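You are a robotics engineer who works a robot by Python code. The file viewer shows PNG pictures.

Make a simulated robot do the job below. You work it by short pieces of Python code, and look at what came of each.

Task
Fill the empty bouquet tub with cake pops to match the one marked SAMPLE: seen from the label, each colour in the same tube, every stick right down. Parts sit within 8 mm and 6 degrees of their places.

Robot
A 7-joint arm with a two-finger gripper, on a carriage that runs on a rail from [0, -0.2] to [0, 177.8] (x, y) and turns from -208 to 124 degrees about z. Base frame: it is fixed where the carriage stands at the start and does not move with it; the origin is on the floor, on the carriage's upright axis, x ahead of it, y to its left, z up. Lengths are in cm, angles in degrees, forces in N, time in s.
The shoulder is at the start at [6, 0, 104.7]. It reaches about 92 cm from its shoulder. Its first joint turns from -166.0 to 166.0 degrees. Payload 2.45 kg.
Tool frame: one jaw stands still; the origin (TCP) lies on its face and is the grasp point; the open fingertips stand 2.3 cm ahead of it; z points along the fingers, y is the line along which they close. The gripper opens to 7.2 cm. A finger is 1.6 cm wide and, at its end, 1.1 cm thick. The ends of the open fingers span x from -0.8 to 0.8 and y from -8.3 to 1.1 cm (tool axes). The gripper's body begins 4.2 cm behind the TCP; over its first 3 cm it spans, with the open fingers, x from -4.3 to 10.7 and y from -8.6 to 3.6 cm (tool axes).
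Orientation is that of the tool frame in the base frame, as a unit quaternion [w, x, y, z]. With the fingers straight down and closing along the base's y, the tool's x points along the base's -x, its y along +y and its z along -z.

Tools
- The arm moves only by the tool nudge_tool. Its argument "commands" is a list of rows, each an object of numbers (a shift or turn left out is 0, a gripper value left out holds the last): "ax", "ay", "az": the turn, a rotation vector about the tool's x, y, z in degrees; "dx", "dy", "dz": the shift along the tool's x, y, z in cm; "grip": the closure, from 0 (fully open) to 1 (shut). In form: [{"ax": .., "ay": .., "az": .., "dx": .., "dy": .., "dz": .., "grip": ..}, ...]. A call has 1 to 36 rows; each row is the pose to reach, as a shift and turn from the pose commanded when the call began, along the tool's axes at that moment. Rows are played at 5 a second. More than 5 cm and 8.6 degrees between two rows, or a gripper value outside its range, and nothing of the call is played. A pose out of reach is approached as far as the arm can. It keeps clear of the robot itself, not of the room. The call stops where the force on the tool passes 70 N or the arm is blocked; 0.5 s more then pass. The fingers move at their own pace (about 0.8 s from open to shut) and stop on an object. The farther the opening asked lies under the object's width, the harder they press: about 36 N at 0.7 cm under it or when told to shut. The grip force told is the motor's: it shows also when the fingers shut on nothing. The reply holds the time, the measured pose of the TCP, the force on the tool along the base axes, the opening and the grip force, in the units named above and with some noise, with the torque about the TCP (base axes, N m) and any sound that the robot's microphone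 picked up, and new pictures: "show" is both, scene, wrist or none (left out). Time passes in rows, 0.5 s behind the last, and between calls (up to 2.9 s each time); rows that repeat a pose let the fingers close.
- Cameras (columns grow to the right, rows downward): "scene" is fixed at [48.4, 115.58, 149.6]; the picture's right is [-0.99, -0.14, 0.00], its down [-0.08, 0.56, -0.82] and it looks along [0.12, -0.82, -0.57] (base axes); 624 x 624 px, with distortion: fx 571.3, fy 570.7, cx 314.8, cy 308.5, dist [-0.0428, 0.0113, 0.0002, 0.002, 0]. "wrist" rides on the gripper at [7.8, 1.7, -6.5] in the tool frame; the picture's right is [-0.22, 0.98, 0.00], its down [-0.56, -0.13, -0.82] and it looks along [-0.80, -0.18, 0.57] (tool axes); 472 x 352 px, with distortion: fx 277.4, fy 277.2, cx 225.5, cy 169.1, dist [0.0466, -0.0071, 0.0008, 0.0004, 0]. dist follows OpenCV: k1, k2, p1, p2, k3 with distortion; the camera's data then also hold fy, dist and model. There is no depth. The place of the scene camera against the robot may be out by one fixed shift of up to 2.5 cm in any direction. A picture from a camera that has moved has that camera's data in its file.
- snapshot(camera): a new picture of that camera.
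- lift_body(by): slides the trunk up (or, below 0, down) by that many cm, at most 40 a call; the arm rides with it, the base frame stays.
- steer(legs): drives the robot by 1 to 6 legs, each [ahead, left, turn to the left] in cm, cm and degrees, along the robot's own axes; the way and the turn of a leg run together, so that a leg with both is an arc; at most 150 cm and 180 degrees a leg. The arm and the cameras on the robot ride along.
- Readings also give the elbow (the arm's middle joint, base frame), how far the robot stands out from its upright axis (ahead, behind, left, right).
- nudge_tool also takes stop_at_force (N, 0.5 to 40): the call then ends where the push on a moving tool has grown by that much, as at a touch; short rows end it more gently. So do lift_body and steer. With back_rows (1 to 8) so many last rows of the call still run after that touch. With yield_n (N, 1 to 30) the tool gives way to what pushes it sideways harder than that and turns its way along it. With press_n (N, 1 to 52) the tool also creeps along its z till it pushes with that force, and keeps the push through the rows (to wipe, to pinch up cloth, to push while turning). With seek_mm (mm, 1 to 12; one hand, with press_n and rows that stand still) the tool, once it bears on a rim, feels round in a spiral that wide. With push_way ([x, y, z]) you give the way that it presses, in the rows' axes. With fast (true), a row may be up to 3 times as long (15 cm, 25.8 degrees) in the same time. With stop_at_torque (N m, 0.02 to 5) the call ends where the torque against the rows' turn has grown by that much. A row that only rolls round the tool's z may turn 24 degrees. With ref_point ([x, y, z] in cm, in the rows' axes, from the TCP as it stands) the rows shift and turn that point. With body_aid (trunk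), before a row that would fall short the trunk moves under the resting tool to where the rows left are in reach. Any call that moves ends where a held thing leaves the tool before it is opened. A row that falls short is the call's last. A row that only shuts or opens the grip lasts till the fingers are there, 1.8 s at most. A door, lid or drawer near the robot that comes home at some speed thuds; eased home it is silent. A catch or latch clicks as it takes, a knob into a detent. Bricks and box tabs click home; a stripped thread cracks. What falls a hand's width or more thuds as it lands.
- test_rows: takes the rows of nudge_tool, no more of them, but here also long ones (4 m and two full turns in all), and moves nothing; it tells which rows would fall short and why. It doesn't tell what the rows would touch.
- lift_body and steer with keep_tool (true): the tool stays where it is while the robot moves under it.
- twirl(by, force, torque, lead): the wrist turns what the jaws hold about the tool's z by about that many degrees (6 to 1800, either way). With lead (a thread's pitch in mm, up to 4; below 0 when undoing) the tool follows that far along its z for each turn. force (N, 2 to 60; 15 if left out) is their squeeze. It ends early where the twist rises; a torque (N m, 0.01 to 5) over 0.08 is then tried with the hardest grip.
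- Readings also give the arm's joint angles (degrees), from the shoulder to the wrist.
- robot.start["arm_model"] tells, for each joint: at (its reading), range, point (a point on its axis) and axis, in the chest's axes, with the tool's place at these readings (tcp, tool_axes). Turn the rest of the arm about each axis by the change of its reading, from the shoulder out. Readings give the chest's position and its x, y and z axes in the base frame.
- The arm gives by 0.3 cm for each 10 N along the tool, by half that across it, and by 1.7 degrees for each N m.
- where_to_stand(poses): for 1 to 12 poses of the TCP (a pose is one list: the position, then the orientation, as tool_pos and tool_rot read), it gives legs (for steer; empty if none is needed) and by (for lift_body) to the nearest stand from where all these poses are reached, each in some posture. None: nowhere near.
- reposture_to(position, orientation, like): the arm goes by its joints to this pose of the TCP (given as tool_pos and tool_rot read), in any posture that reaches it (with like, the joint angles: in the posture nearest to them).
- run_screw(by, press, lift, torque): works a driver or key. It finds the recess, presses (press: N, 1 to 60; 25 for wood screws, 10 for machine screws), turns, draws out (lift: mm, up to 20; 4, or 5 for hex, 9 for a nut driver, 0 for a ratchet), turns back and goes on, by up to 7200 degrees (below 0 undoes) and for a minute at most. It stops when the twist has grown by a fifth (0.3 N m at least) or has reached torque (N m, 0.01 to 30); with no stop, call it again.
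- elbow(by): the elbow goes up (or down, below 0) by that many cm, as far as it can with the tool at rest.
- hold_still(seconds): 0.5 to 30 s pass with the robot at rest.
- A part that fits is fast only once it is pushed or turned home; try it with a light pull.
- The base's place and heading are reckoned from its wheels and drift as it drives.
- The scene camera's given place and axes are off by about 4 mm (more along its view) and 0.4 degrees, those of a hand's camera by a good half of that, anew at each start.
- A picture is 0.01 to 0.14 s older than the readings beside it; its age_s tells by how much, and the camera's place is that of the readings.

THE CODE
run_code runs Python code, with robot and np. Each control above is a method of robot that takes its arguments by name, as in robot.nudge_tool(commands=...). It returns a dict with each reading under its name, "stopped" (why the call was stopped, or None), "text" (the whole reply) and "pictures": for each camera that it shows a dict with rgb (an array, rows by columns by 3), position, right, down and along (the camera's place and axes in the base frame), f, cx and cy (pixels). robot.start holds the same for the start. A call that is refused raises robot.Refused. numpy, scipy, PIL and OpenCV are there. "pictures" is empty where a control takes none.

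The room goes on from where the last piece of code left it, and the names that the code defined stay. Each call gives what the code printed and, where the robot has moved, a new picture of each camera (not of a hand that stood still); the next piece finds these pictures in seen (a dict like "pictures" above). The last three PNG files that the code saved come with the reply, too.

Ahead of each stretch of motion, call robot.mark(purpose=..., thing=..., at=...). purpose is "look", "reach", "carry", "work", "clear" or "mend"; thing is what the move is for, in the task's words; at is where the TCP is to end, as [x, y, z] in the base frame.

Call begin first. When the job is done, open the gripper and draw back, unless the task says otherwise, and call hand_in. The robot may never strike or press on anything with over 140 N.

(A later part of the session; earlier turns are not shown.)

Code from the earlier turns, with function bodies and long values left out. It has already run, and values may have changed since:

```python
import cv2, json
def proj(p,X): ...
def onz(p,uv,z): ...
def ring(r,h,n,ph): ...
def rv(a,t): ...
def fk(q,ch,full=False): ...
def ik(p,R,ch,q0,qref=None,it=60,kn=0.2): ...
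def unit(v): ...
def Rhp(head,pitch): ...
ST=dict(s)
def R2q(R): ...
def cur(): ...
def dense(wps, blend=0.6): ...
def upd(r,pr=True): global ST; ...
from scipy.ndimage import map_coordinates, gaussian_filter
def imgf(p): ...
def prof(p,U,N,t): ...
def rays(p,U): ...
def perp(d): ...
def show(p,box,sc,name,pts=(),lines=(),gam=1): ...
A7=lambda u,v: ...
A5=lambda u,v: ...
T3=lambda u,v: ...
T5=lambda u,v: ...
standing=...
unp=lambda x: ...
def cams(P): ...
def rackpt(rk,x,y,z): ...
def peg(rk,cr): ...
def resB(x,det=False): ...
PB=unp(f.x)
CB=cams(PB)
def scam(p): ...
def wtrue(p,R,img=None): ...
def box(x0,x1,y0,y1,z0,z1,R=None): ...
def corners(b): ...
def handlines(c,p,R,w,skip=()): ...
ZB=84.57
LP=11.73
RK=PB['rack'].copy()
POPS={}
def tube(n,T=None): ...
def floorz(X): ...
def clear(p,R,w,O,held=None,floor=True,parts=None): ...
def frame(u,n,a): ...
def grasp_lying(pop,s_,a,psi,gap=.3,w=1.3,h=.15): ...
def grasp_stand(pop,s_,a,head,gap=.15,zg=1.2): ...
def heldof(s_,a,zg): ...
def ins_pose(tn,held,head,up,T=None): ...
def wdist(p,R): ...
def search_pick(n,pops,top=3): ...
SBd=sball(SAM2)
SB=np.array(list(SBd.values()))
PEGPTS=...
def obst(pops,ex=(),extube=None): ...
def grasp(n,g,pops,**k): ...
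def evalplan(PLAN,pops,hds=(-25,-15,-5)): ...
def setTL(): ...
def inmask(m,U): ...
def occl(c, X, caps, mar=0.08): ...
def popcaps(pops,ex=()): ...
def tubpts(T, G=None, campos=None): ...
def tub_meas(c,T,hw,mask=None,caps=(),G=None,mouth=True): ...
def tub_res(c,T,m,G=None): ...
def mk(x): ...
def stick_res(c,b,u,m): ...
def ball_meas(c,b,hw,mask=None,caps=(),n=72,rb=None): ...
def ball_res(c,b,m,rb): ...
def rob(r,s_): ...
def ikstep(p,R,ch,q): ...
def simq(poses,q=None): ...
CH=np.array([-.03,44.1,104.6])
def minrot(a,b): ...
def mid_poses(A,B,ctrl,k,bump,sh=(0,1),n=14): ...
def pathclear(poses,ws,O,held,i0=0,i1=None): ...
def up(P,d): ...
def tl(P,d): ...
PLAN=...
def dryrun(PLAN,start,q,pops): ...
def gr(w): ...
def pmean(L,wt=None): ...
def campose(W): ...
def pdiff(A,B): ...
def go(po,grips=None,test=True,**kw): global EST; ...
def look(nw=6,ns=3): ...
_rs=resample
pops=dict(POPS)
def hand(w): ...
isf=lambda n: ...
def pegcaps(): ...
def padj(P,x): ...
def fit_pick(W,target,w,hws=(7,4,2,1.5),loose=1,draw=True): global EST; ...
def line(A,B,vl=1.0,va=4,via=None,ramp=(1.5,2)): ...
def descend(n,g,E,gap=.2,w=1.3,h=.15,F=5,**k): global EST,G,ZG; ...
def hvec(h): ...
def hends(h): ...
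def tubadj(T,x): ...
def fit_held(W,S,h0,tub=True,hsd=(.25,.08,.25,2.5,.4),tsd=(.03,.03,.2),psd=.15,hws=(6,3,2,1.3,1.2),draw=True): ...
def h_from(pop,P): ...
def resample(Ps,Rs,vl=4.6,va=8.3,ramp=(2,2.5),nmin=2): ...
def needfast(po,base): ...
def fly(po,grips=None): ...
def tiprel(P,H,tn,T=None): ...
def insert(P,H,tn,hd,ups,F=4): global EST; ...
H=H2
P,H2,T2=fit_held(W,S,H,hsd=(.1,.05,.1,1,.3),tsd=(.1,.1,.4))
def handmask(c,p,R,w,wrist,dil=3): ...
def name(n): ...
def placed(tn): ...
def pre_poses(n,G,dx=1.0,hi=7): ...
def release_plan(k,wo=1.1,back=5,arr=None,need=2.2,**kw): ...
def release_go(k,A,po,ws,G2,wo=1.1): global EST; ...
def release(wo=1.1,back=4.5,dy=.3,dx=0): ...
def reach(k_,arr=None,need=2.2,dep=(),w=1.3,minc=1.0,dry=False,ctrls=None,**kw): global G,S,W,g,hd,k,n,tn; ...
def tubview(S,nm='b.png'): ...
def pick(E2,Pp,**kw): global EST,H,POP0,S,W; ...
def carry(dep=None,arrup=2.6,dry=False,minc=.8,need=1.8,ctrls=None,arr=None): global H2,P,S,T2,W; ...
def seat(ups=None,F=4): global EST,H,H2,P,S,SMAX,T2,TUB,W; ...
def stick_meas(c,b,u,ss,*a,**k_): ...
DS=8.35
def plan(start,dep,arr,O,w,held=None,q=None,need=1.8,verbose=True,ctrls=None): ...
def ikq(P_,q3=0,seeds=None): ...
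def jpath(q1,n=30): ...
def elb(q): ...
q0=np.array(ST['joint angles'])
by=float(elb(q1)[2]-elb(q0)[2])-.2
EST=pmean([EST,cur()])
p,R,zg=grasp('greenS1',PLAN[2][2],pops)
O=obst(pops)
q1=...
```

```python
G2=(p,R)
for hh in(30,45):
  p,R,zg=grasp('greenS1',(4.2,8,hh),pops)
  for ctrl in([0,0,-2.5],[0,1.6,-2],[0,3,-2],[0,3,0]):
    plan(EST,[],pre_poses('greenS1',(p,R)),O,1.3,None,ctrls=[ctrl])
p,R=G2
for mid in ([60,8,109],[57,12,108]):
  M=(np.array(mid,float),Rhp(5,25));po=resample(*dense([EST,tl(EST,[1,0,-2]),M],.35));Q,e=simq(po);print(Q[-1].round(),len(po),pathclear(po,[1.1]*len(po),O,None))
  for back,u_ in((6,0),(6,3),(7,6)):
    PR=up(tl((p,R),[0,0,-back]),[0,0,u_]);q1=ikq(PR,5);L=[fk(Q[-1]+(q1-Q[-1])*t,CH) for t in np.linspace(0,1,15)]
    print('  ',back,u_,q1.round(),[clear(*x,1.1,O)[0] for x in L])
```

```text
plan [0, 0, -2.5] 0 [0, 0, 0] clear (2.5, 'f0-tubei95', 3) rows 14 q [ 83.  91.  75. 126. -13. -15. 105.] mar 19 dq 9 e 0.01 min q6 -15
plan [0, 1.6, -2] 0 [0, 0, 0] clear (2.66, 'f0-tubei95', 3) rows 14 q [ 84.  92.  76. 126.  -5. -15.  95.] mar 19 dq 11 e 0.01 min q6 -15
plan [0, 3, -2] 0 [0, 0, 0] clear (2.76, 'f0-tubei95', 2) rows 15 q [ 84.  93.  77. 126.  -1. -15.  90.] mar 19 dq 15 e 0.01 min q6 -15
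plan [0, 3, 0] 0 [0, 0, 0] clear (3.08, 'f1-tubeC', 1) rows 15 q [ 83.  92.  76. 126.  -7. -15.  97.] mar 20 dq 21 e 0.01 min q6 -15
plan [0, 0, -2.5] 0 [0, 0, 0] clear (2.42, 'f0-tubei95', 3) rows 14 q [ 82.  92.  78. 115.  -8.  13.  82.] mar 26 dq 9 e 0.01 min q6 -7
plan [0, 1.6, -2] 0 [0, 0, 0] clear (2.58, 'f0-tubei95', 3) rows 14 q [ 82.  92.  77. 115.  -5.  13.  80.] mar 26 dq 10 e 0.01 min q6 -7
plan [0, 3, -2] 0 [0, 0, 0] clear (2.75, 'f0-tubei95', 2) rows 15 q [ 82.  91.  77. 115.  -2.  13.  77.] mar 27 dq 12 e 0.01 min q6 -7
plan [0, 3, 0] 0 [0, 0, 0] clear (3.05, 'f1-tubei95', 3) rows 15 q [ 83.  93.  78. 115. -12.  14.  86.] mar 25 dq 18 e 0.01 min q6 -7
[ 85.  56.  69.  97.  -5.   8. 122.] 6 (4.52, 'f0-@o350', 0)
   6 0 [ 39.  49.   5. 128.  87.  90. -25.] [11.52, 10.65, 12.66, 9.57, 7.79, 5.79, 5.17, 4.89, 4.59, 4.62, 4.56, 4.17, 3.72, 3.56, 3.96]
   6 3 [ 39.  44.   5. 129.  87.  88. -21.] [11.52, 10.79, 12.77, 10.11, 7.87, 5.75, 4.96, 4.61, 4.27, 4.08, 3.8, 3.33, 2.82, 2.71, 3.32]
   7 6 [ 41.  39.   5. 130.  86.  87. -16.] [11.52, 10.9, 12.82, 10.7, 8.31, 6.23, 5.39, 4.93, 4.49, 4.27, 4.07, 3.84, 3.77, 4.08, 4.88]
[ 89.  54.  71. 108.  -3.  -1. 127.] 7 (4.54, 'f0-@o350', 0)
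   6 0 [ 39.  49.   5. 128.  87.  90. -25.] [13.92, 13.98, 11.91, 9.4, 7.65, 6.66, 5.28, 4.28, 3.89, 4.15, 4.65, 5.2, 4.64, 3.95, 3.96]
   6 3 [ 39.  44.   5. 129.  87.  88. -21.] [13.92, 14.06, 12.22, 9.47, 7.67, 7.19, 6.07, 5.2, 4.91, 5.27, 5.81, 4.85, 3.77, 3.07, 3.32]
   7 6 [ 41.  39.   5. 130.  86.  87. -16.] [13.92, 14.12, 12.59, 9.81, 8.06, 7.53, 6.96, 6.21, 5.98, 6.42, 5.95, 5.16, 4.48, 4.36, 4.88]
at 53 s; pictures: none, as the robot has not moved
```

```python
k=2;tn,n,g,hd=PLAN[k];p,R,zg=grasp(n,g,pops);G=(p,R)
M=(np.array([57,12,108.]),Rhp(5,25));po=resample(*dense([EST,tl(EST,[1,0,-2]),M],.35))
robot.mark(purpose='reach',thing=name(n),at=p.round(1).tolist())
go(po,[gr(1.4)]*len(po))
PR=tl(G,[0,0,-6]);q1=ikq(PR,0);L=jpath(q1,15);cl=[clear(*x,1.4,O)[0] for x in L];print(q1,cl);assert min(cl)>3
r=upd(robot.reposture_to(position=PR[0].tolist(),orientation=R2q(PR[1]),like=q1.tolist()))
EST=pmean([cur(),PR]);print(pdiff(cur(),PR));W,S=look()
E2,Pp=fit_pick(W,n,1.4);tubview(S)
```

```text
t 54.9 p [57.07, 12.08, 108.19] F [-2.0, 0.9, -0.2] w 1.42 0.2 q [88.8, 53.4, 71.4, 107.9, -0.3, -0.3, 123.5] ch [-0.08, 44.16, 104.55] stop None
["joints allow a turn about the tool's z of: [210.0, -360.0]"]
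  read-cmd [0.07 0.08 0.19 0.07 0.1  0.21] cam-cmd [ 0.23  0.06 -0.02 -0.03  0.19  0.27]
[ 35.38  48.62   0.45 128.04  86.05  94.15 -24.94] [13.99, 14.07, 11.68, 8.78, 7.2, 6.42, 4.81, 3.78, 3.45, 3.75, 4.25, 4.78, 4.78, 4.06, 3.96]
t 59.3 p [53.06, 30.92, 93.4] F [0.0, 0.5, 0.2] w 1.42 0.0 q [36.1, 48.5, 1.1, 127.9, 85.8, 93.5, -24.7] ch [-0.07, 44.15, 104.52] stop None
[-0.11  0.05 -0.   -0.06  0.03  0.18]
dpose [-0.04 -0.11 -0.16 -0.2   0.02  0.17]
greenS1 [ 0.01 -0.02 -0.    0.   -0.01  0.  ] n 0 10 med None 0.08 r 0.217
at 59 s; pictures: scene, wrist, a.png, b.png
```

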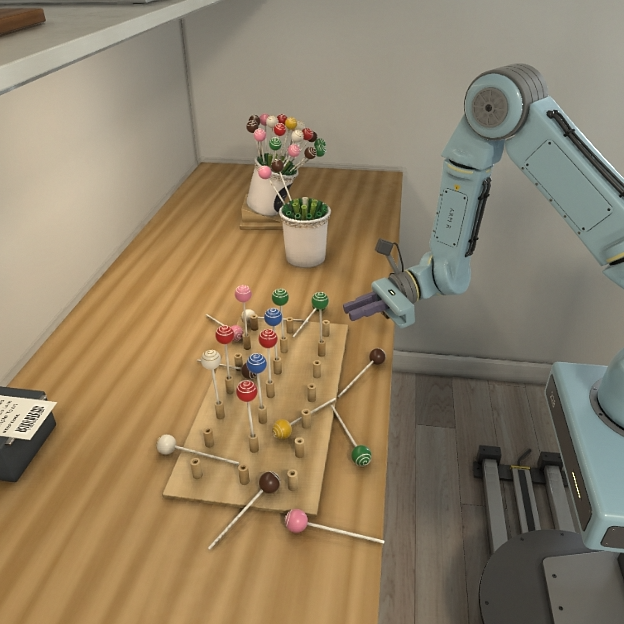

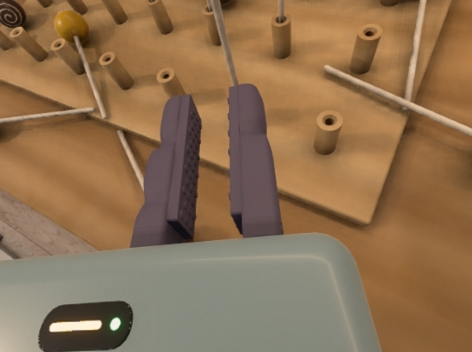

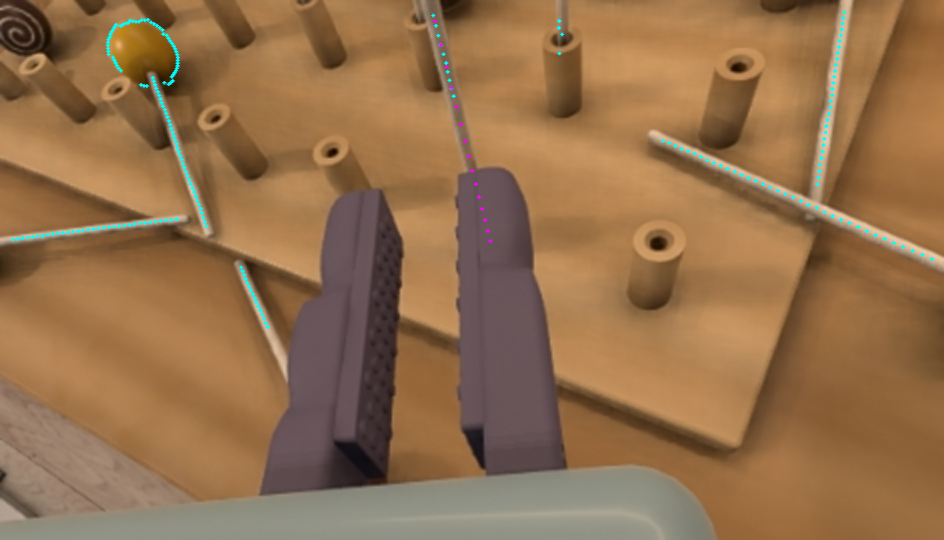

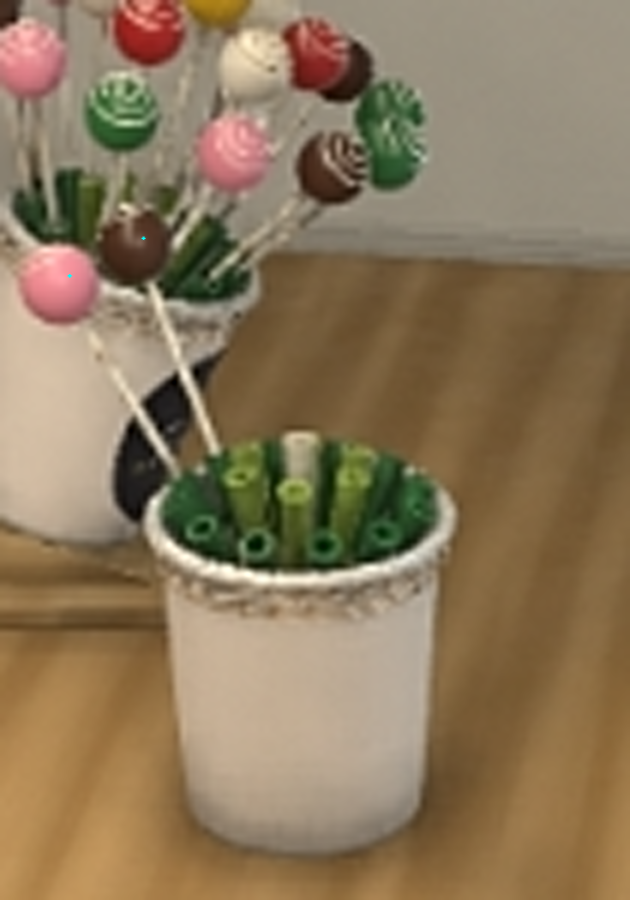

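```python
def placed(tn,pp=None):
    m,ax=tube(tn);e=ax.copy();e[2]=0;a2=ax if tn=='C' else unit(ax+(unit(e)*ax[2]-[0,0,np.linalg.norm(e)])*.04);t=m-ax*(LP-DS)
    (pops if pp is None else pp)['@'+tn]=[t+a2*LP,t]
placed('o320');placed('o350')
def dryrun(PLAN,start,q,pops,first=False):
    pops=dict(pops)
    for i,(tn,n,g,hd) in enumerate(PLAN):
        p,R,zg=grasp(n,g,pops);G=(p,R);held=heldof(g[0],g[1],zg);print('==',tn,n,g,hd,'pick',clear(p,R,1.3,obst(pops,[n]),floor=False),'wd %.1f'%wdist(p,R),'zg %.2f'%zg)
        if not(first and i==0):po,q=plan(start,[],pre_poses(n,G),obst(pops),1.3,None,q)
        q=simq(line(start if first and i==0 else po[-1],G),q)[0][-1];del pops[n]
        po,q=plan(G,[up(G,[0,0,4.5 if n in standing else 6])],[ins_pose(tn,held,hd,2.6),ins_pose(tn,held,hd,.9)],obst(pops),.4,held,q)
        L=[ins_pose(tn,held,hd,u_) for u_ in(0,-1,-2,-3.3)];start=tl(L[-1],[0,.3,-4.5]);Q,e=simq(L+line(L[-1],start),q);q=Q[-1];O=obst(pops)
        print('   ins',min(clear(*x,.42,O) for x in L),clear(*tl(L[-1],[0,.3,0]),1.1,O),'wd %.1f'%wdist(*L[0]),'q6min %.0f'%Q[:,5].min(),q.round());placed(tn,pops)
PLAN[2:10]=[('o290','greenS1',(4.2,8,30),-10),('o20','greenS2',(4.2,15,30),0),('i335','white2',(3.0,-3,0),-5),('o50','pinkS',(4.2,20,45),0),('i35','redS1',(4.2,20,30),0),('i275','redS2',(4.2,20,15),-5),('o260','green1',(3.5,15,0),-8),('C','yellow',(6.3,6,6),-5)]
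dryrun(PLAN[2:10],EST,ST['joint angles'],pops,True)
```

```text
== o290 greenS1 (4.2, 8, 30) -10 pick (3.75, 'f0-peg01') wd 42.5 zg 1.20
plan [0, 0.8, 0] 0 [-3, 0, 3] clear (0.24, 'f1-sample', 20) rows 14 q [ 42.  70. -26.  37.  83.  65.  96.] mar 24 dq 14 e 0.01 min q6 65
   ins (1.49, 'm0-@o320') (1.62, 'm0-@o320_s') wd 71.2 q6min 64 [ 42.  61. -22.  61.  86.  68.  77.]
== o20 greenS2 (4.2, 15, 30) 0 pick (2.6, 'motor-peg00') wd 48.7 zg 1.20
plan [0, 0.8, 0] 0 [0, 0, 3] clear (2.4, 'f0-tubeC', 3) rows 12 q [ 25.  49.  -1. 114.  96.  78.  -5.] mar 30 dq 10 e 0.01 min q6 68
plan [0, 0.8, 0] 0 [0, 0, 0] clear (1.47, 'held-peg11', 0) rows 12 q [ 24.  62. -35.  47.  60.  53.  90.] mar 37 dq 11 e 0.01 min q6 53
   ins (1.57, 'f1-@o350') (1.44, 'f1-@o350_s') wd 69.6 q6min 48 [ 25.  54. -30.  64.  66.  49.  76.]
== i335 white2 (3.0, -3, 0) -5 pick (1.13, 'f2-peg25') wd 70.2 zg 1.93
plan [0, 1.6, 0] 0 [0, 0, 10] clear (0.81, 'f1-whiteS', 18) rows 17 q [-27.  74. -48.  42.  22.  85. 159.] mar 13 dq 9 e 0.01 min q6 49
plan [0, 0, 0] 0 [0, 0, 6] clear (-0.7, 'held-whiteS', 2) rows 19 q [ 39.  56. -13.  65. 100.  57.  49.] mar 13 dq 13 e 0.01 min q6 31
   ins (2.61, 'motor-tubei155') (2.61, 'motor-tubei155') wd 65.6 q6min 57 [ 42.  53. -12.  78. 103.  65.  35.]
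== o50 pinkS (4.2, 20, 45) 0 pick (2.83, 'body-blue1') wd 59.3 zg 1.20
plan [0, 0, 0] 0 [0, 0, 0] clear (2.93, 'f0-tubeC', 2) rows 11 q [25. 57. -0. 88. 73. 76. 18.] mar 56 dq 4 e 0.01 min q6 65
plan [0, 0, 0] 0 [0, 0, 0] clear (1.48, 'held-peg21', 0) rows 10 q [ 19.  51. -28.  73.  84.  32.  59.] mar 59 dq 8 e 0.01 min q6 32
   ins (1.34, 'f0-@o20') (1.54, 'f0-@o20_s') wd 63.3 q6min 32 [ 21.  46. -25.  83.  93.  34.  43.]
== i35 redS1 (4.2, 20, 30) 0 pick (1.76, 'body-blue2') wd 45.4 zg 1.20
plan [0, 0.8, 0] 0 [-3, 0, 3] clear (2.38, 'm0-@o50', 0) rows 15 q [ -5.  44.  -0. 122. 133.  67.  -9.] mar 18 dq 7 e 0.01 min q6 34
plan [0, 1, -1] 0 [-6, 0, 11] clear (0.65, 'held-blue2', 2) rows 18 q [37. 50. -7. 66. 69. 40. 68.] mar 28 dq 13 e 0.01 min q6 40
   ins (1.6, 'f1-@i335') (1.44, 'f1-@i335_s') wd 65.3 q6min 38 [42. 47. -3. 77. 75. 40. 55.]
== i275 redS2 (4.2, 20, 15) -5 pick (2.63, 'motor-peg03') wd 42.9 zg 1.20
plan [0, 0, -1] 0 [0, 0, 0] clear (2.48, 'm0-@i35', 0) rows 13 q [  9.  44.   5. 127. 139.  72. -19.] mar 14 dq 12 e 0.00 min q6 31
plan [0, 1, -1] 0 [-6, 0, 11] clear (1.17, 'held-blue1', 2) rows 17 q [52. 57.  6. 58. 65. 49. 79.] mar 23 dq 15 e 0.01 min q6 41
   ins (1.39, 'm0-@i335') (1.66, 'm0-@i335_s') wd 67.4 q6min 46 [57. 53. 11. 71. 71. 48. 66.]
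== o260 green1 (3.5, 15, 0) -8 pick (1.11, 'f0-white1_s') wd 60.4 zg 1.40
plan [0, 0.8, 0] -1 [0, 0, 3] clear (2.2, 'f0-@i275', 0) rows 34 q [  46.   57.   35.   81.  -35.   60. -102.] mar 61 dq 6 e 0.01 min q6 48
plan [0, 1.6, 0] 1 [-8, 0, 3] clear (1.84, 'held-tubeo230', 19) rows 36 q [56. 62.  7. 55. 77. 56. 80.] mar 51 dq 7 e 0.00 min q6 56
   ins (1.55, 'm1-@i275') (1.61, 'm0-@i275_s') wd 68.0 q6min 54 [60. 58. 11. 70. 82. 57. 65.]
== C yellow (6.3, 6, 6) -5 pick (0.31, 'm2-peg04') wd 51.6 zg 1.88
plan [0, 0.8, 0] 0 [0, 0, 0] clear (2.09, 'f0-tubeo170', 3) rows 17 q [-27.  44. -26. 102.  15.  40. 105.] mar 36 dq 12 e 0.01 min q6 26
plan [0, 0.8, 0] 0 [-8, 0, 3] clear (2.05, 'f1-@i275', 20) rows 16 q [ 61.  54.  25.  81. 104.  45.  17.] mar 25 dq 17 e 0.01 min q6 20
   ins (1.07, 'f0-tubeC') (1.13, 'f0-tubeC') wd 60.8 q6min 45 [ 65.  55.  25.  89. 104.  52.   7.]
at 59 s; pictures: none, as the robot has not moved
```

```python
k=2;tn,n,g,hd=PLAN[k]
pick(E2,Pp,gap=.15,w=1.4)
def best_arr(held,u0=.9,dist=3.5,top=3):
    B=ins_pose(tn,held,hd,u0);O=obst(pops,extube=tn);ax=tube(tn)[1];out=[]
    for dx in(-1.2,-.6,0):
        for dy in(-.4,0,.4,.8):
            for kx in(0,1):
                v=unit(np.array([dx,dy,1.])+kx*ax);cs=[clear(*up(B,v*d),.42,O,held) for d in(1.2,2.3,dist,dist+1.5)]
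                out.append((min(cs[0][0],1.6)+min(min(cs[1:])[0],2.4)+v@ax*.5+.1*v[1]-.1*v[0],v,cs))
    out.sort(key=lambda x:-x[0]);print('arr',out[0][1],out[0][2],'end',clear(*B,.42,O));return [up(B,out[0][1]*dist),B]
arr=best_arr(hends(H));po=carry(dry=True,arr=arr);print(np.array([p for p,R in po]).T)
```

```text
zg 1.20 d [-0.18  0.01 -6.1 ] others (3.75, 'f0-peg01') own (0.14, 'f0-greenS1_s')
t 63.0 p [58.42, 33.9, 92.58] F [-2.0, 2.6, 0.9] w 0.4 33.1 q [29.1, 50.8, 1.9, 122.1, 94.4, 90.0, -20.1] ch [-0.09, 44.18, 104.52] stop None
["joints allow a turn about the tool's z of: [190.0, -150.0]"]
  read-cmd [ 0.12  0.08  0.18  0.55  0.24 -0.14] cam-cmd [0.18 0.03 0.09 0.3  0.23 0.1 ]
h0 [ 4.16 -0.2   0.62  8.    0.  ]
dpose [ 0.  0.  0. -0.  0. -0.] held [ 4.05 -0.11  0.47  8.    0.  ] dtub [0. 0. 0.] rb 1.472 {'wb': (74, 0.2), 'ws': (0, None)}
arr [0.   0.37 0.93] [(1.42, 'held-sample'), (1.94, 'f1-sample'), (2.57, 'f0-@o320'), (3.37, 'held-@o320')] end (1.3, 'f1-sample')
plan [0, 0.8, 0] 0 [0, 0, 3] clear (1.45, 'held-tubeC', 18) rows 14 q [ 42.  70. -25.  37.  82.  65.  97.] mar 24 dq 13 e 0.01 min q6 65
path (1.53, 'held-tubeC', 10) start (-0.11, 'held-peg01', 0) end (0.3, 'held-sample', -1)
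[[ 58.4   58.71  59.72  60.77  61.84  62.92  64.02  65.14  66.26  67.4   68.54  69.62  69.82  69.82]
 [ 33.84  32.68  28.92  25.02  21.05  17.01  12.91   8.76   4.57   0.34  -3.91  -8.09  -9.63  -9.97]
 [ 94.03  97.43  99.5  101.26 102.85 104.26 105.46 106.45 107.21 107.75 108.06 107.77 105.69 104.88]]
at 63 s; pictures: scene, wrist, a.png
```

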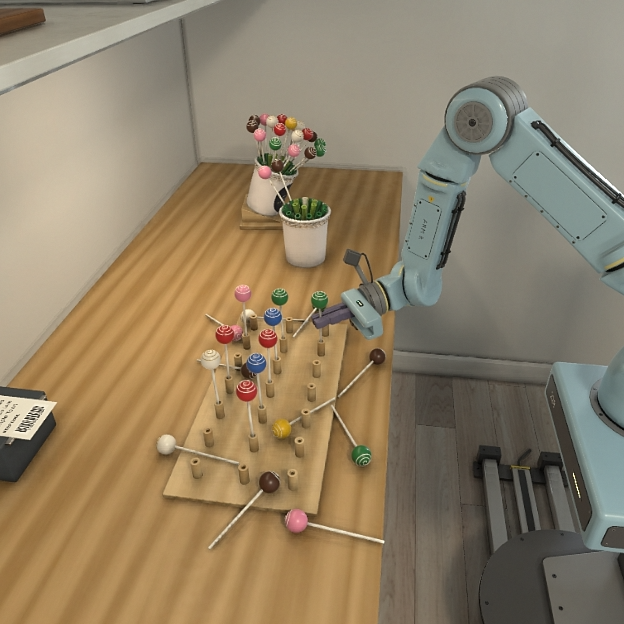

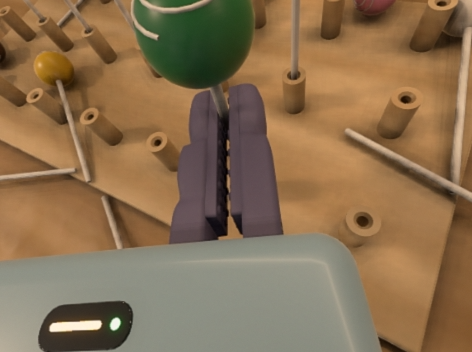

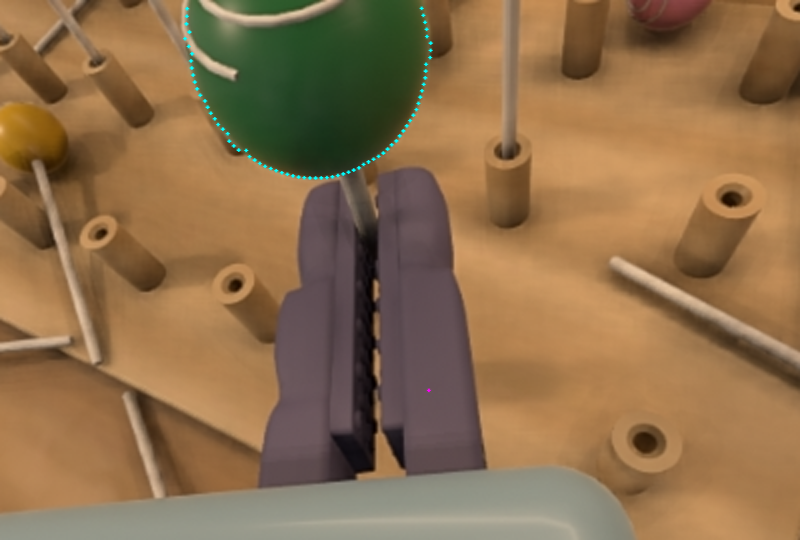

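```python
LEAN=np.zeros(3)
def ins_pose(tn,held,head,up,T=None):
    m,ax=tube(tn,T);d=unit(held[1]-held[0]);a=np.degrees(np.arcsin(d[2]));a2=unit(ax+LEAN*(1 if up<-1 else 1+min(up+1,2)*.5))
    R=frame(-a2,np.array([np.cos(np.radians(head)),np.sin(np.radians(head)),0]),a);return m+ax*up-R@held[1],R
held=hends(H)
for LEAN in(np.zeros(3),np.array([0,.045,.02])):
  for u_ in(2,.9,0,-1,-2,-3.3):
    P_=ins_pose(tn,held,hd,u_);b=P_[0]+P_[1]@held[0];d=np.linalg.norm(SB-b,axis=1)-3;i=d.argmin();print(u_,b,list(SBd)[i],SB[i],d[i].round(2),clear(*P_,.42,obst(pops,extube=tn)))
arr=best_arr(hends(H),u0=.8);po=carry(dry=True,arr=arr,need=2.2)
```

```text
2 [ 71.67 -12.24 109.12] P2 [ 72.26 -13.98 105.75] 0.83 (0.5, 'f1-sample')
0.9 [ 71.49 -11.74 108.15] P2 [ 72.26 -13.98 105.75] 0.37 (1.3, 'f1-sample')
0 [ 71.34 -11.33 107.37] P2 [ 72.26 -13.98 105.75] 0.23 (1.32, 'm0-@o320')
-1 [ 71.18 -10.87 106.49] P2 [ 72.26 -13.98 105.75] 0.37 (1.32, 'm0-@o320')
-2 [ 71.01 -10.42 105.62] P2 [ 72.26 -13.98 105.75] 0.78 (1.65, 'm0-@o320')
-3.3 [ 70.8   -9.82 104.48] P2 [ 72.26 -13.98 105.75] 1.58 (1.56, 'm0-@o320_s')
2 [ 71.67 -11.19 109.6 ] P2 [ 72.26 -13.98 105.75] 1.79 (1.14, 'f1-sample')
0.9 [ 71.49 -10.71 108.63] P2 [ 72.26 -13.98 105.75] 1.41 (1.27, 'm0-@o320')
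0 [ 71.34 -10.54 107.74] P2 [ 72.26 -13.98 105.75] 1.07 (1.17, 'm0-@o320')
-1 [ 71.18 -10.35 106.75] P2 [ 72.26 -13.98 105.75] 0.91 (1.22, 'm0-@o320')
-2 [ 71.01  -9.9  105.87] P2 [ 72.26 -13.98 105.75] 1.27 (1.58, 'm0-@o320')
-3.3 [ 70.8   -9.3  104.74] P2 [ 72.26 -13.98 105.75] 2.0 (1.5, 'm0-@o320_s')
arr [-0.22  0.18  0.96] [(1.82, 'm0-@o320'), (2.32, 'held-tubei275'), (3.01, 'held-tubei275'), (4.06, 'f0-sample')] end (1.26, 'm0-@o320')
plan [0, 0, 0] 0 [0, 0, 3] clear (1.36, 'held-tubeC', 18) rows 14 q [ 41.  67. -23.  44.  84.  61.  89.] mar 24 dq 13 e 0.01 min q6 61
path (1.34, 'held-tubeC', 10) start (-0.12, 'held-peg01', 0) end (0.87, 'held-tub', -1)
at 63 s; pictures: none, as the robot has not moved
```

```python
def carry(dep=None,dry=False,minc=.9,need=2.0,ctrls=None,arr=None,u0=.8):
    global W,S,P,H2,T2
    held=hends(H);O=obst(pops);pre=[];A=EST
    if n in standing:
        F=np.array(ST['wrist_force'])*[1,1,0];rel=F*.04 if np.linalg.norm(F)>1.5 else 0*F
        pre=[up(EST,rel+[0,0,z]) for z in(.6,2.0,3.9)];A=pre[-1];dep=[up(A,d) for d in(dep or [[0,0,2.5]])]
    else: 
        pre=[up(EST,[0,0,.9]),up(EST,[0,0,2.9])];A=pre[-1];dep=[up(A,d) for d in(dep or [[0,0,3.5]])]
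    po,q=plan(A,dep,arr or best_arr(held,u0),O,.4,held,need=need,ctrls=ctrls,ramp=(1.2,3),nmax=36-len(pre));po=pre+po
    c=pathclear(po,[.42]*len(po),O,held,len(pre),-2);print('path',c,'start',pathclear(po,[.42]*len(po),O,None,0,4),pathclear(po,[.42]*len(po),O,held,len(pre)-1,4),'end',pathclear(po,[.42]*len(po),obst(pops,extube=tn),held,-3))
    if dry:return po
    assert c[0]>minc
    robot.mark(purpose='carry',thing=name(n),at=ins_pose(tn,held,hd,-3.3)[0].round(1).tolist())
    fly(po);W,S=look()
    P,H2,T2=fit_held(W,S,H,psd=.2,tsd=(.05,.05,.2));print(tiprel(P,H2,tn,T2))
_plan=plan;RAMP=(2,2.5);NMAX=36
def resample(Ps,Rs,vl=4.6,va=8.3,ramp=None,nmin=2):
    if ramp is not None:return _rs(Ps,Rs,vl,va,ramp,nmin)
    po=_rs(Ps,Rs,vl,va,RAMP,nmin)
    while len(po)>NMAX:
        va+=.2;po=_rs(Ps,Rs,vl,va,RAMP,nmin)
    return po
def plan(*a,ramp=(2,3),nmax=36,**kw):
    global RAMP,NMAX
    RAMP,NMAX=ramp,nmax
    try:return _plan(*a,**kw)
    finally:RAMP,NMAX=(2,2.5),36
B=ins_pose(tn,held,hd,.8);arr=[up(B,[-1.8,2.6,5.2]),up(B,[-.45,.4,2.2]),B]
po=carry(dry=True,arr=arr);print(np.array([p for p,R in po]).T)
carry(arr=arr,minc=1.5)
```

```text
plan [0, -0.8, 0] 0 [0, 0, 0] clear (2.47, 'held-tubeC', 18) rows 14 q [ 43.  66. -15.  44.  79.  57.  89.] mar 23 dq 15 e 0.01 min q6 53
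path (2.27, 'held-tubei275', 14) start (3.82, 'f0-greenS2', 2) (0.9, 'held-peg01', 2) end (0.87, 'held-tub', -1)
[[ 58.32  58.32  58.32  58.48  59.31  60.24  61.19  62.14  63.09  64.04  64.98  65.93  66.88  67.92  69.1   69.66  69.8 ]
 [ 33.96  33.96  33.96  33.29  29.82  25.92  21.94  17.96  13.98  10.     6.02   2.04  -1.94  -5.96  -8.38  -9.1   -9.24]
 [ 93.09  94.49  96.39  98.7  100.05 101.15 102.27 103.39 104.51 105.63 106.74 107.86 108.98 109.78 107.69 105.78 105.1 ]]
plan [0, -0.8, 0] 0 [0, 0, 0] clear (2.47, 'held-tubeC', 18) rows 14 q [ 43.  66. -15.  44.  79.  57.  89.] mar 23 dq 15 e 0.01 min q6 53
path (2.27, 'held-tubei275', 14) start (3.82, 'f0-greenS2', 2) (0.9, 'held-peg01', 2) end (0.87, 'held-tub', -1)
t 66.7 p [69.4, -9.11, 105.35] F [0.1, 0.0, -0.8] w 0.34 33.1 q [43.2, 64.8, -15.7, 45.6, 80.2, 57.1, 87.6] ch [-0.06, 44.15, 104.52] stop None
["joints allow a turn about the tool's z of: [80.0, -310.0]"]
  read-cmd [-0.4   0.13  0.25 -0.15 -0.29 -0.62] cam-cmd [-0.24  0.01  0.14 -0.33 -0.33 -0.3 ]
dpose [-0.1  -0.06 -0.03 -0.1   0.06  0.03] held [ 4.07 -0.16  0.36  9.39 -0.01] dtub [ 0.02 -0.    0.01] rb 1.468 {'wb': (68, 0.21), 'ws': (0, None), 'wt': (30, 0.1), 'sb': (36, 0.16), 'ss': (31, 0.06)}
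up 0.88 side(tool) [-0.02  0.01 -0.13] angle 6.0
at 67 s; pictures: scene, wrist, a.png
```

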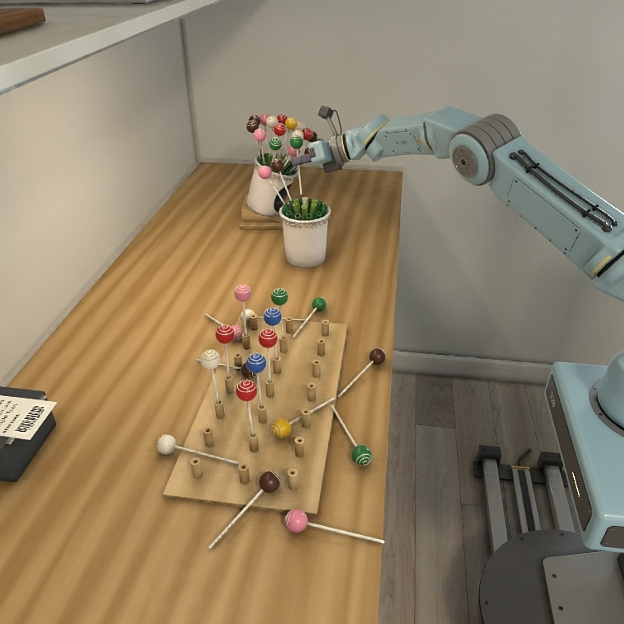

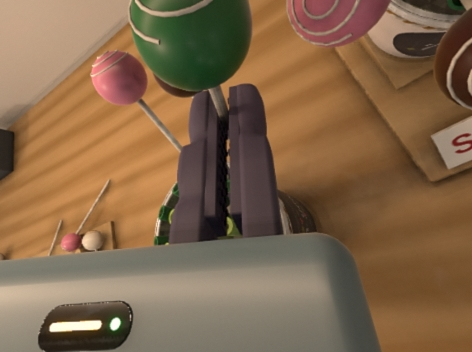

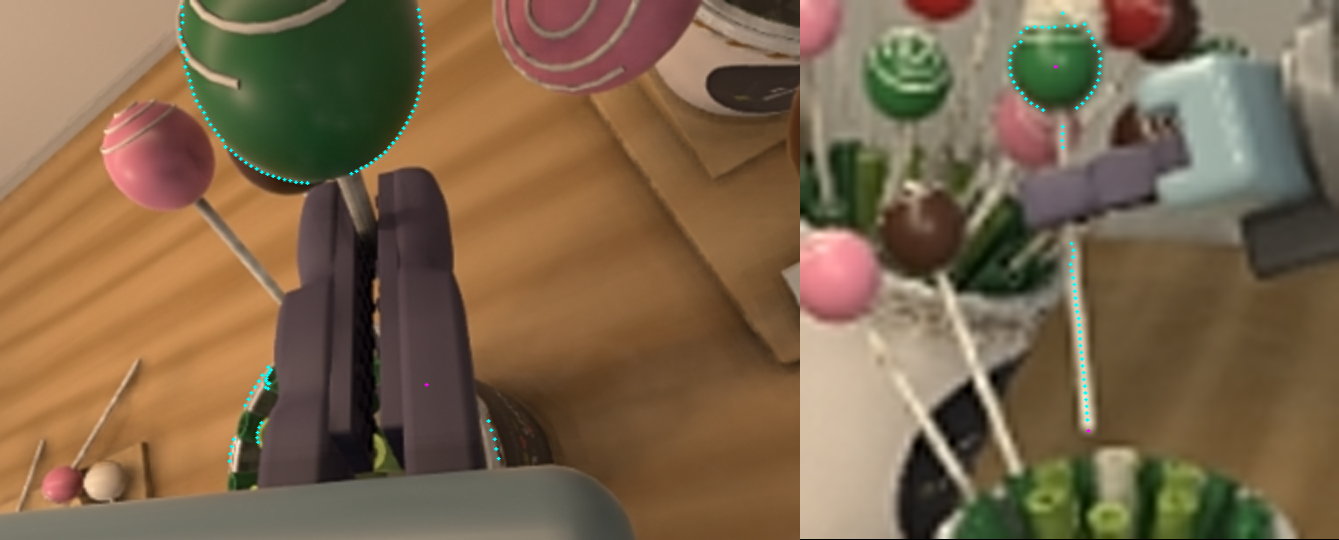

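```python
LEAN=np.array([0,.04,.018])
seat()
```

```text
up 0.88 side(tool) [-0.02  0.01 -0.13] angle 6.0
clear (1.15, 'm0-@o320')
t 69.9 p [69.24, -8.15, 101.99] F [-1.6, -0.4, -1.7] w 0.4 33.5 q [43.1, 65.8, -14.4, 48.5, 79.9, 58.4, 86.7] ch [-0.06, 44.15, 104.51] stop stopped in row 13: the force on the tool changed by as much as was asked; the commanded pose now lies on the row's line, as far along as the tool got
["joints allow a turn about the tool's z of: [80.0, -320.0]", "stopped in row 13: the force on the tool changed by as much as was asked; the commanded pose now lies on the row's line, as far along as the tool got"]
  read-cmd [ 0.19 -0.62  1.15  0.43 -0.   -0.07] cam-cmd [ 0.32 -0.6   1.09  0.23  0.07  0.06]
up -2.56 side(tool) [ 0.01 -0.03  0.03] angle 2.2
dpose [-0.01  0.03 -0.17 -0.1   0.15 -0.03] held [ 4.07 -0.14  0.39  9.2  -0.01] dtub [0.   0.   0.04] rb 1.471 {'wb': (69, 0.13), 'ws': (0, None), 'wt': (139, 0.16), 'sb': (35, 0.2), 'ss': (14, 0.06)}
up -2.73 side(tool) [0.   0.06 0.03] angle 2.3
at 70 s; pictures: scene, wrist, a.png
```

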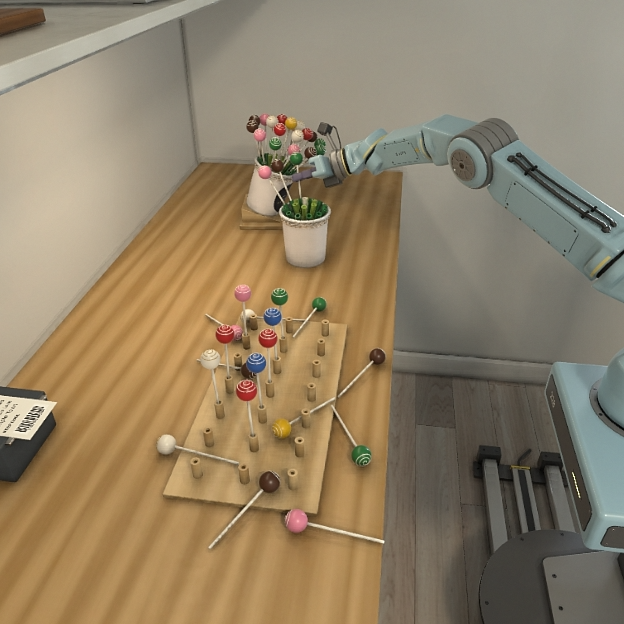

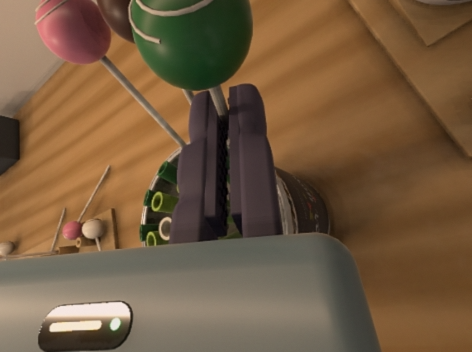

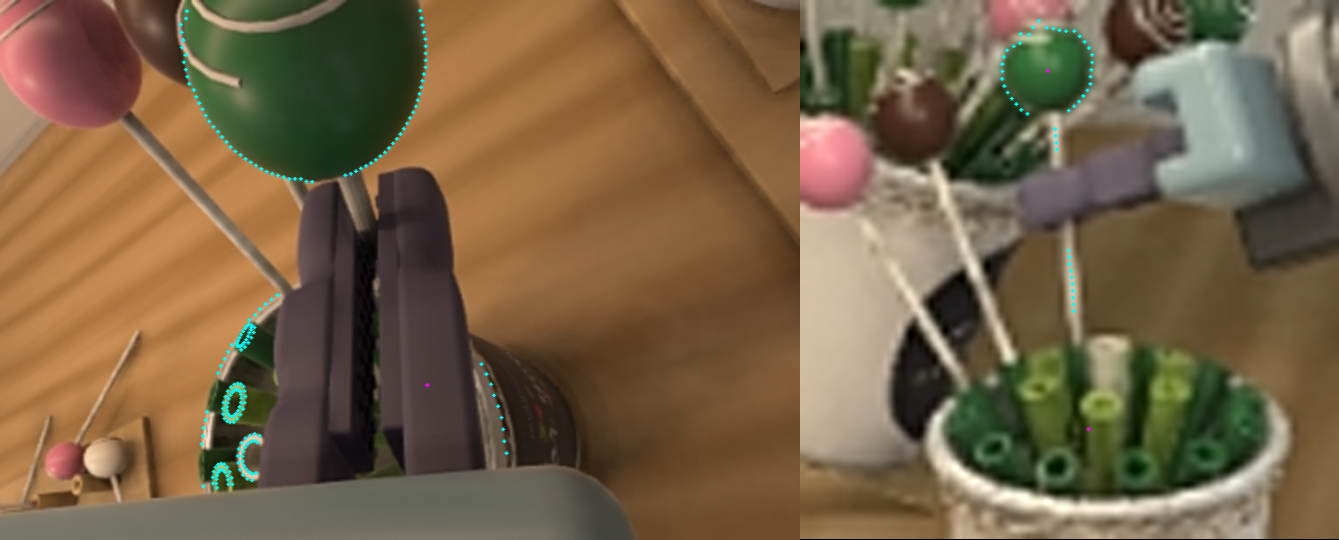

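```python
LEAN=np.zeros(3);P=(P[0]+np.array([.04,0,0]),P[1])
seat(ups=[-2.7,-2.75,-2.9]+list(np.arange(-3.05,-3.9,-.13)),F=5)
```

```text
up -2.73 side(tool) [0.01 0.06 0.07] angle 2.3
clear (1.43, 'm0-@o320_s')
t 72.5 p [69.07, -7.98, 101.28] F [0.2, 0.4, 0.6] w 0.4 33.1 q [43.7, 66.5, -13.7, 48.5, 79.9, 59.7, 87.1] ch [-0.07, 44.16, 104.52] stop stopped in row 10: the force on the tool changed by as much as was asked; the commanded pose now lies on the row's line, as far along as the tool got
["joints allow a turn about the tool's z of: [80.0, -320.0]", "stopped in row 10: the force on the tool changed by as much as was asked; the commanded pose now lies on the row's line, as far along as the tool got"]
  read-cmd [ 0.02 -0.14  0.56 -0.03 -0.33  0.17] cam-cmd [ 0.04 -0.17  0.45 -0.07 -0.14  0.22]
up -3.31 side(tool) [-0.01 -0.08 -0.05] angle 0.1
dpose [ 0.06 -0.04 -0.13 -0.13  0.15 -0.02] held [ 4.07 -0.15  0.39  9.12 -0.  ] dtub [ 0.03 -0.    0.08] rb 1.471 {'wb': (73, 0.11), 'ws': (0, None), 'wt': (139, 0.15), 'sb': (36, 0.28), 'ss': (13, 0.06)}
up -3.41 side(tool) [-0.    0.02 -0.02] angle 0.2
at 73 s; pictures: scene, wrist, a.png
```

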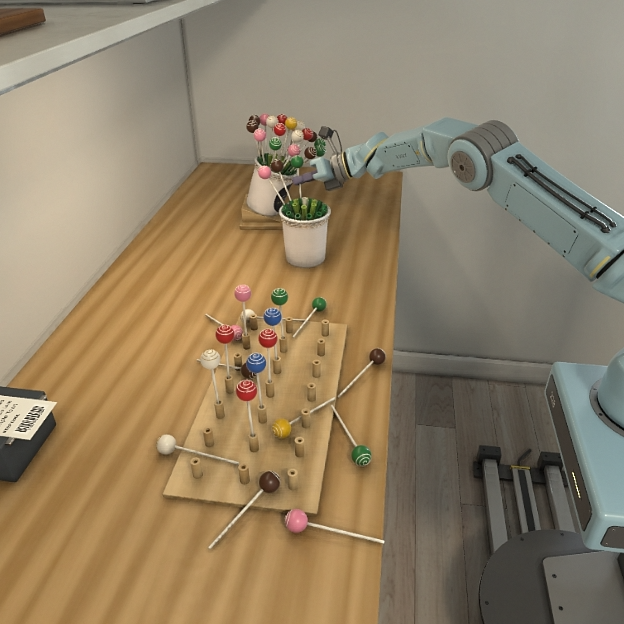

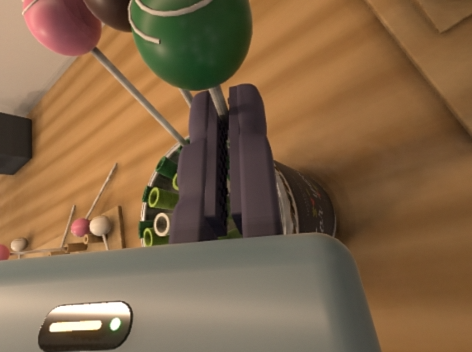

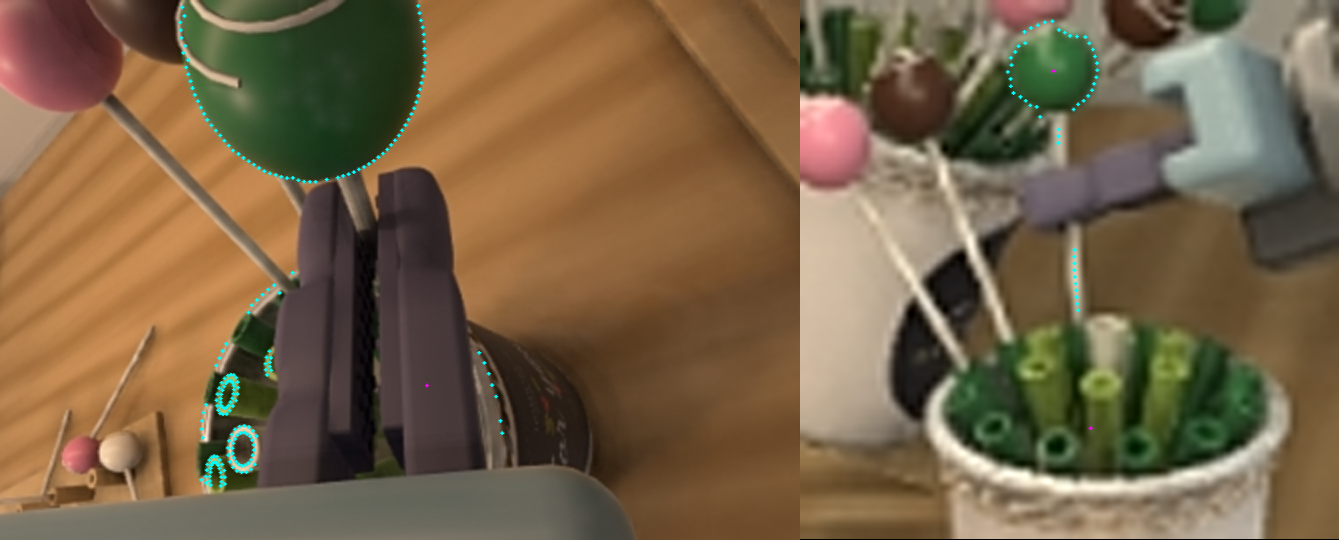

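```python
def lk(A,B,uv,r,init=(0,0)):
    yy,xx=np.mgrid[-r:r+1,-r:r+1];m=xx**2+yy**2<=r*r;X=np.c_[xx[m]+uv[0],yy[m]+uv[1]].astype(np.float32)
    def sm(I,d): return cv2.remap(I,(X[:,0]+d[0]).astype(np.float32)[None],(X[:,1]+d[1]).astype(np.float32)[None],cv2.INTER_CUBIC)[0]
    Ia=gaussian_filter(imgf(A),(.7,.7,0));Ib=gaussian_filter(imgf(B),(.7,.7,0));a=sm(Ia,(0,0));a=a/a.mean();d=np.array(init,float)
    for i in range(12):
        b=sm(Ib,d);mu=b.mean();b=b/mu;J=np.c_[(sm(Ib,d+[.5,0])-sm(Ib,d-[.5,0])).ravel(),(sm(Ib,d+[0,.5])-sm(Ib,d-[0,.5])).ravel()]/mu;e=(a-b).ravel();w=1/(1+(e/.08)**2)
        d+=np.clip(np.linalg.solve(J.T@(J*w[:,None])+1e-6*np.eye(2),J.T@(e*w)),-1,1)
    return d,float(np.abs(e).mean())
SREF=CB['S'];RK0=PB['rack'].copy();POPS0={k_:[v[0].copy(),v[1].copy()] for k_,v in POPS.items()}
def shift(S,X,r):
    uv=proj(SREF,X)[0];d,e=lk(SREF,S,uv,r);return (onz(SREF,uv+d,X[2])-X)[:2],e
def survey(S,apply=False):
    global RK
    A=[];D=[]
    for cr in((0,0),(0,2),(0,3),(0,5),(0,6),(1,6),(2,6),(2,5)):
        X=peg(RK0,cr)-[0,0,1];d,e=shift(S,X,7)
        if e<.06:A.append(X[:2]-RK0[:2]);D.append(d)
    if len(A)>2:
        A=np.array(A);D=np.array(D);M=np.vstack([np.c_[np.ones(len(A)),np.zeros(len(A)),-A[:,1]],np.c_[np.zeros(len(A)),np.ones(len(A)),A[:,0]]]);x=np.linalg.lstsq(M,np.r_[D[:,0],D[:,1]],rcond=None)[0];print('rack',len(A),x[:2],np.degrees(x[2]).round(2))
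        if apply:
            RK=RK0.copy();RK[:3]+=x;PEGPTS[:]=np.vstack([ring(.5,h,8,0)+[*peg(RK,(c,k_))[:2],0] for c in range(3) for k_ in range(7) for h in np.linspace(ZB+.3,RK[5]-.17,5)])
    out=[]
    for n_ in pops:
        if n_[0]!='@':
            d,e=shift(S,POPS0[n_][0],9);out.append('%s %s %.2f'%(n_,d,e))
            if apply and n_ in standing and e<.06:
                b=POPS0[n_][0]+[*d,0];t=peg(RK,standing[n_]);t[2]=84.67;t[:2]-=(b[:2]-t[:2])*.15;pops[n_]=[b,b+unit(t-b)*LP]
    print('; '.join(out));print('tub',shift(S,np.array([67.8,2,88.]),24),'sample',shift(S,np.array([78,-18,94.]),20))
survey(S,True)
placed(tn);release();reach(3)
E2,Pp=fit_pick(W,n,1.3)
```

```text
rack 8 [ 0.06 -0.08] 0.2
pinkS [ 0.12 -0.2 ] 0.02; greenS2 [ 0.16 -0.09] 0.05; blue1 [ 0.13 -0.11] 0.05; redS3 [ 0.02 -0.15] 0.05; redS2 [ 0.04 -0.06] 0.04; whiteS [ 0.12 -0.04] 0.02; blue2 [ 0.09 -0.11] 0.04; redS1 [ 0.07 -0.11] 0.04; white1 [ 0.11 -0.03] 0.04; pink1 [ 0.06 -0.12] 0.05; brown1 [ 0.08 -0.08] 0.06; green1 [-0.    0.05] 0.19; brown2 [-0.  0.] 0.02; yellow [ 0.11 -0.11] 0.03; green2 [0.01 0.  ] 0.02; white2 [ 0.01 -0.  ] 0.01; brown4 [ 0.01 -0.07] 0.02; pink2 [0.01 0.03] 0.01
tub (array([0.  , 0.04]), 0.018911536782979965) sample (array([0.03, 0.14]), 0.1092756912112236)
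release clear (1.42, 'm0-@o320_s')
t 74.4 p [64.74, -8.09, 102.58] F [-1.0, 0.3, 0.4] w 1.07 0.2 q [46.1, 60.4, -12.2, 59.5, 80.1, 62.5, 79.4] ch [-0.06, 44.16, 104.52] stop None
["joints allow a turn about the tool's z of: [90.0, -330.0]"]
  read-cmd [-0.14  0.28  0.04  0.21 -0.23 -0.1 ] cam-cmd [ 0.02  0.06 -0.13  0.11 -0.15  0.05]
plan [0, -0.8, 0] 0 [0, 0, 3] clear (2.45, 'f0-tubei155', 4) rows 12 q [ 29.  49.   4. 113.  96.  73.  -4.] mar 30 dq 13 e 0.01 min q6 55
path (2.44, 'f0-tubeC', 1) end (1.65, 'f0-greenS2_s') wd 48.9
t 77.4 p [62.66, 32.27, 93.45] F [0.2, 0.8, 0.4] w 1.28 0.1 q [28.2, 48.7, 2.5, 113.9, 96.9, 74.1, -4.6] ch [-0.08, 44.15, 104.52] stop None
["joints allow a turn about the tool's z of: [180.0, -170.0]"]
  read-cmd [-0.14  0.11 -0.01 -0.11 -0.   -0.13] cam-cmd [-0.08  0.06  0.03 -0.18  0.02 -0.23]
dpose [-0.11  0.06 -0.1  -0.02  0.15  0.06]
greenS2 [-0.05 -0.13 -0.01 -0.    0.   -0.  ] n 25 4 med 0.15 0.25 r 0.215
at 77 s; pictures: scene, wrist, a.png
```

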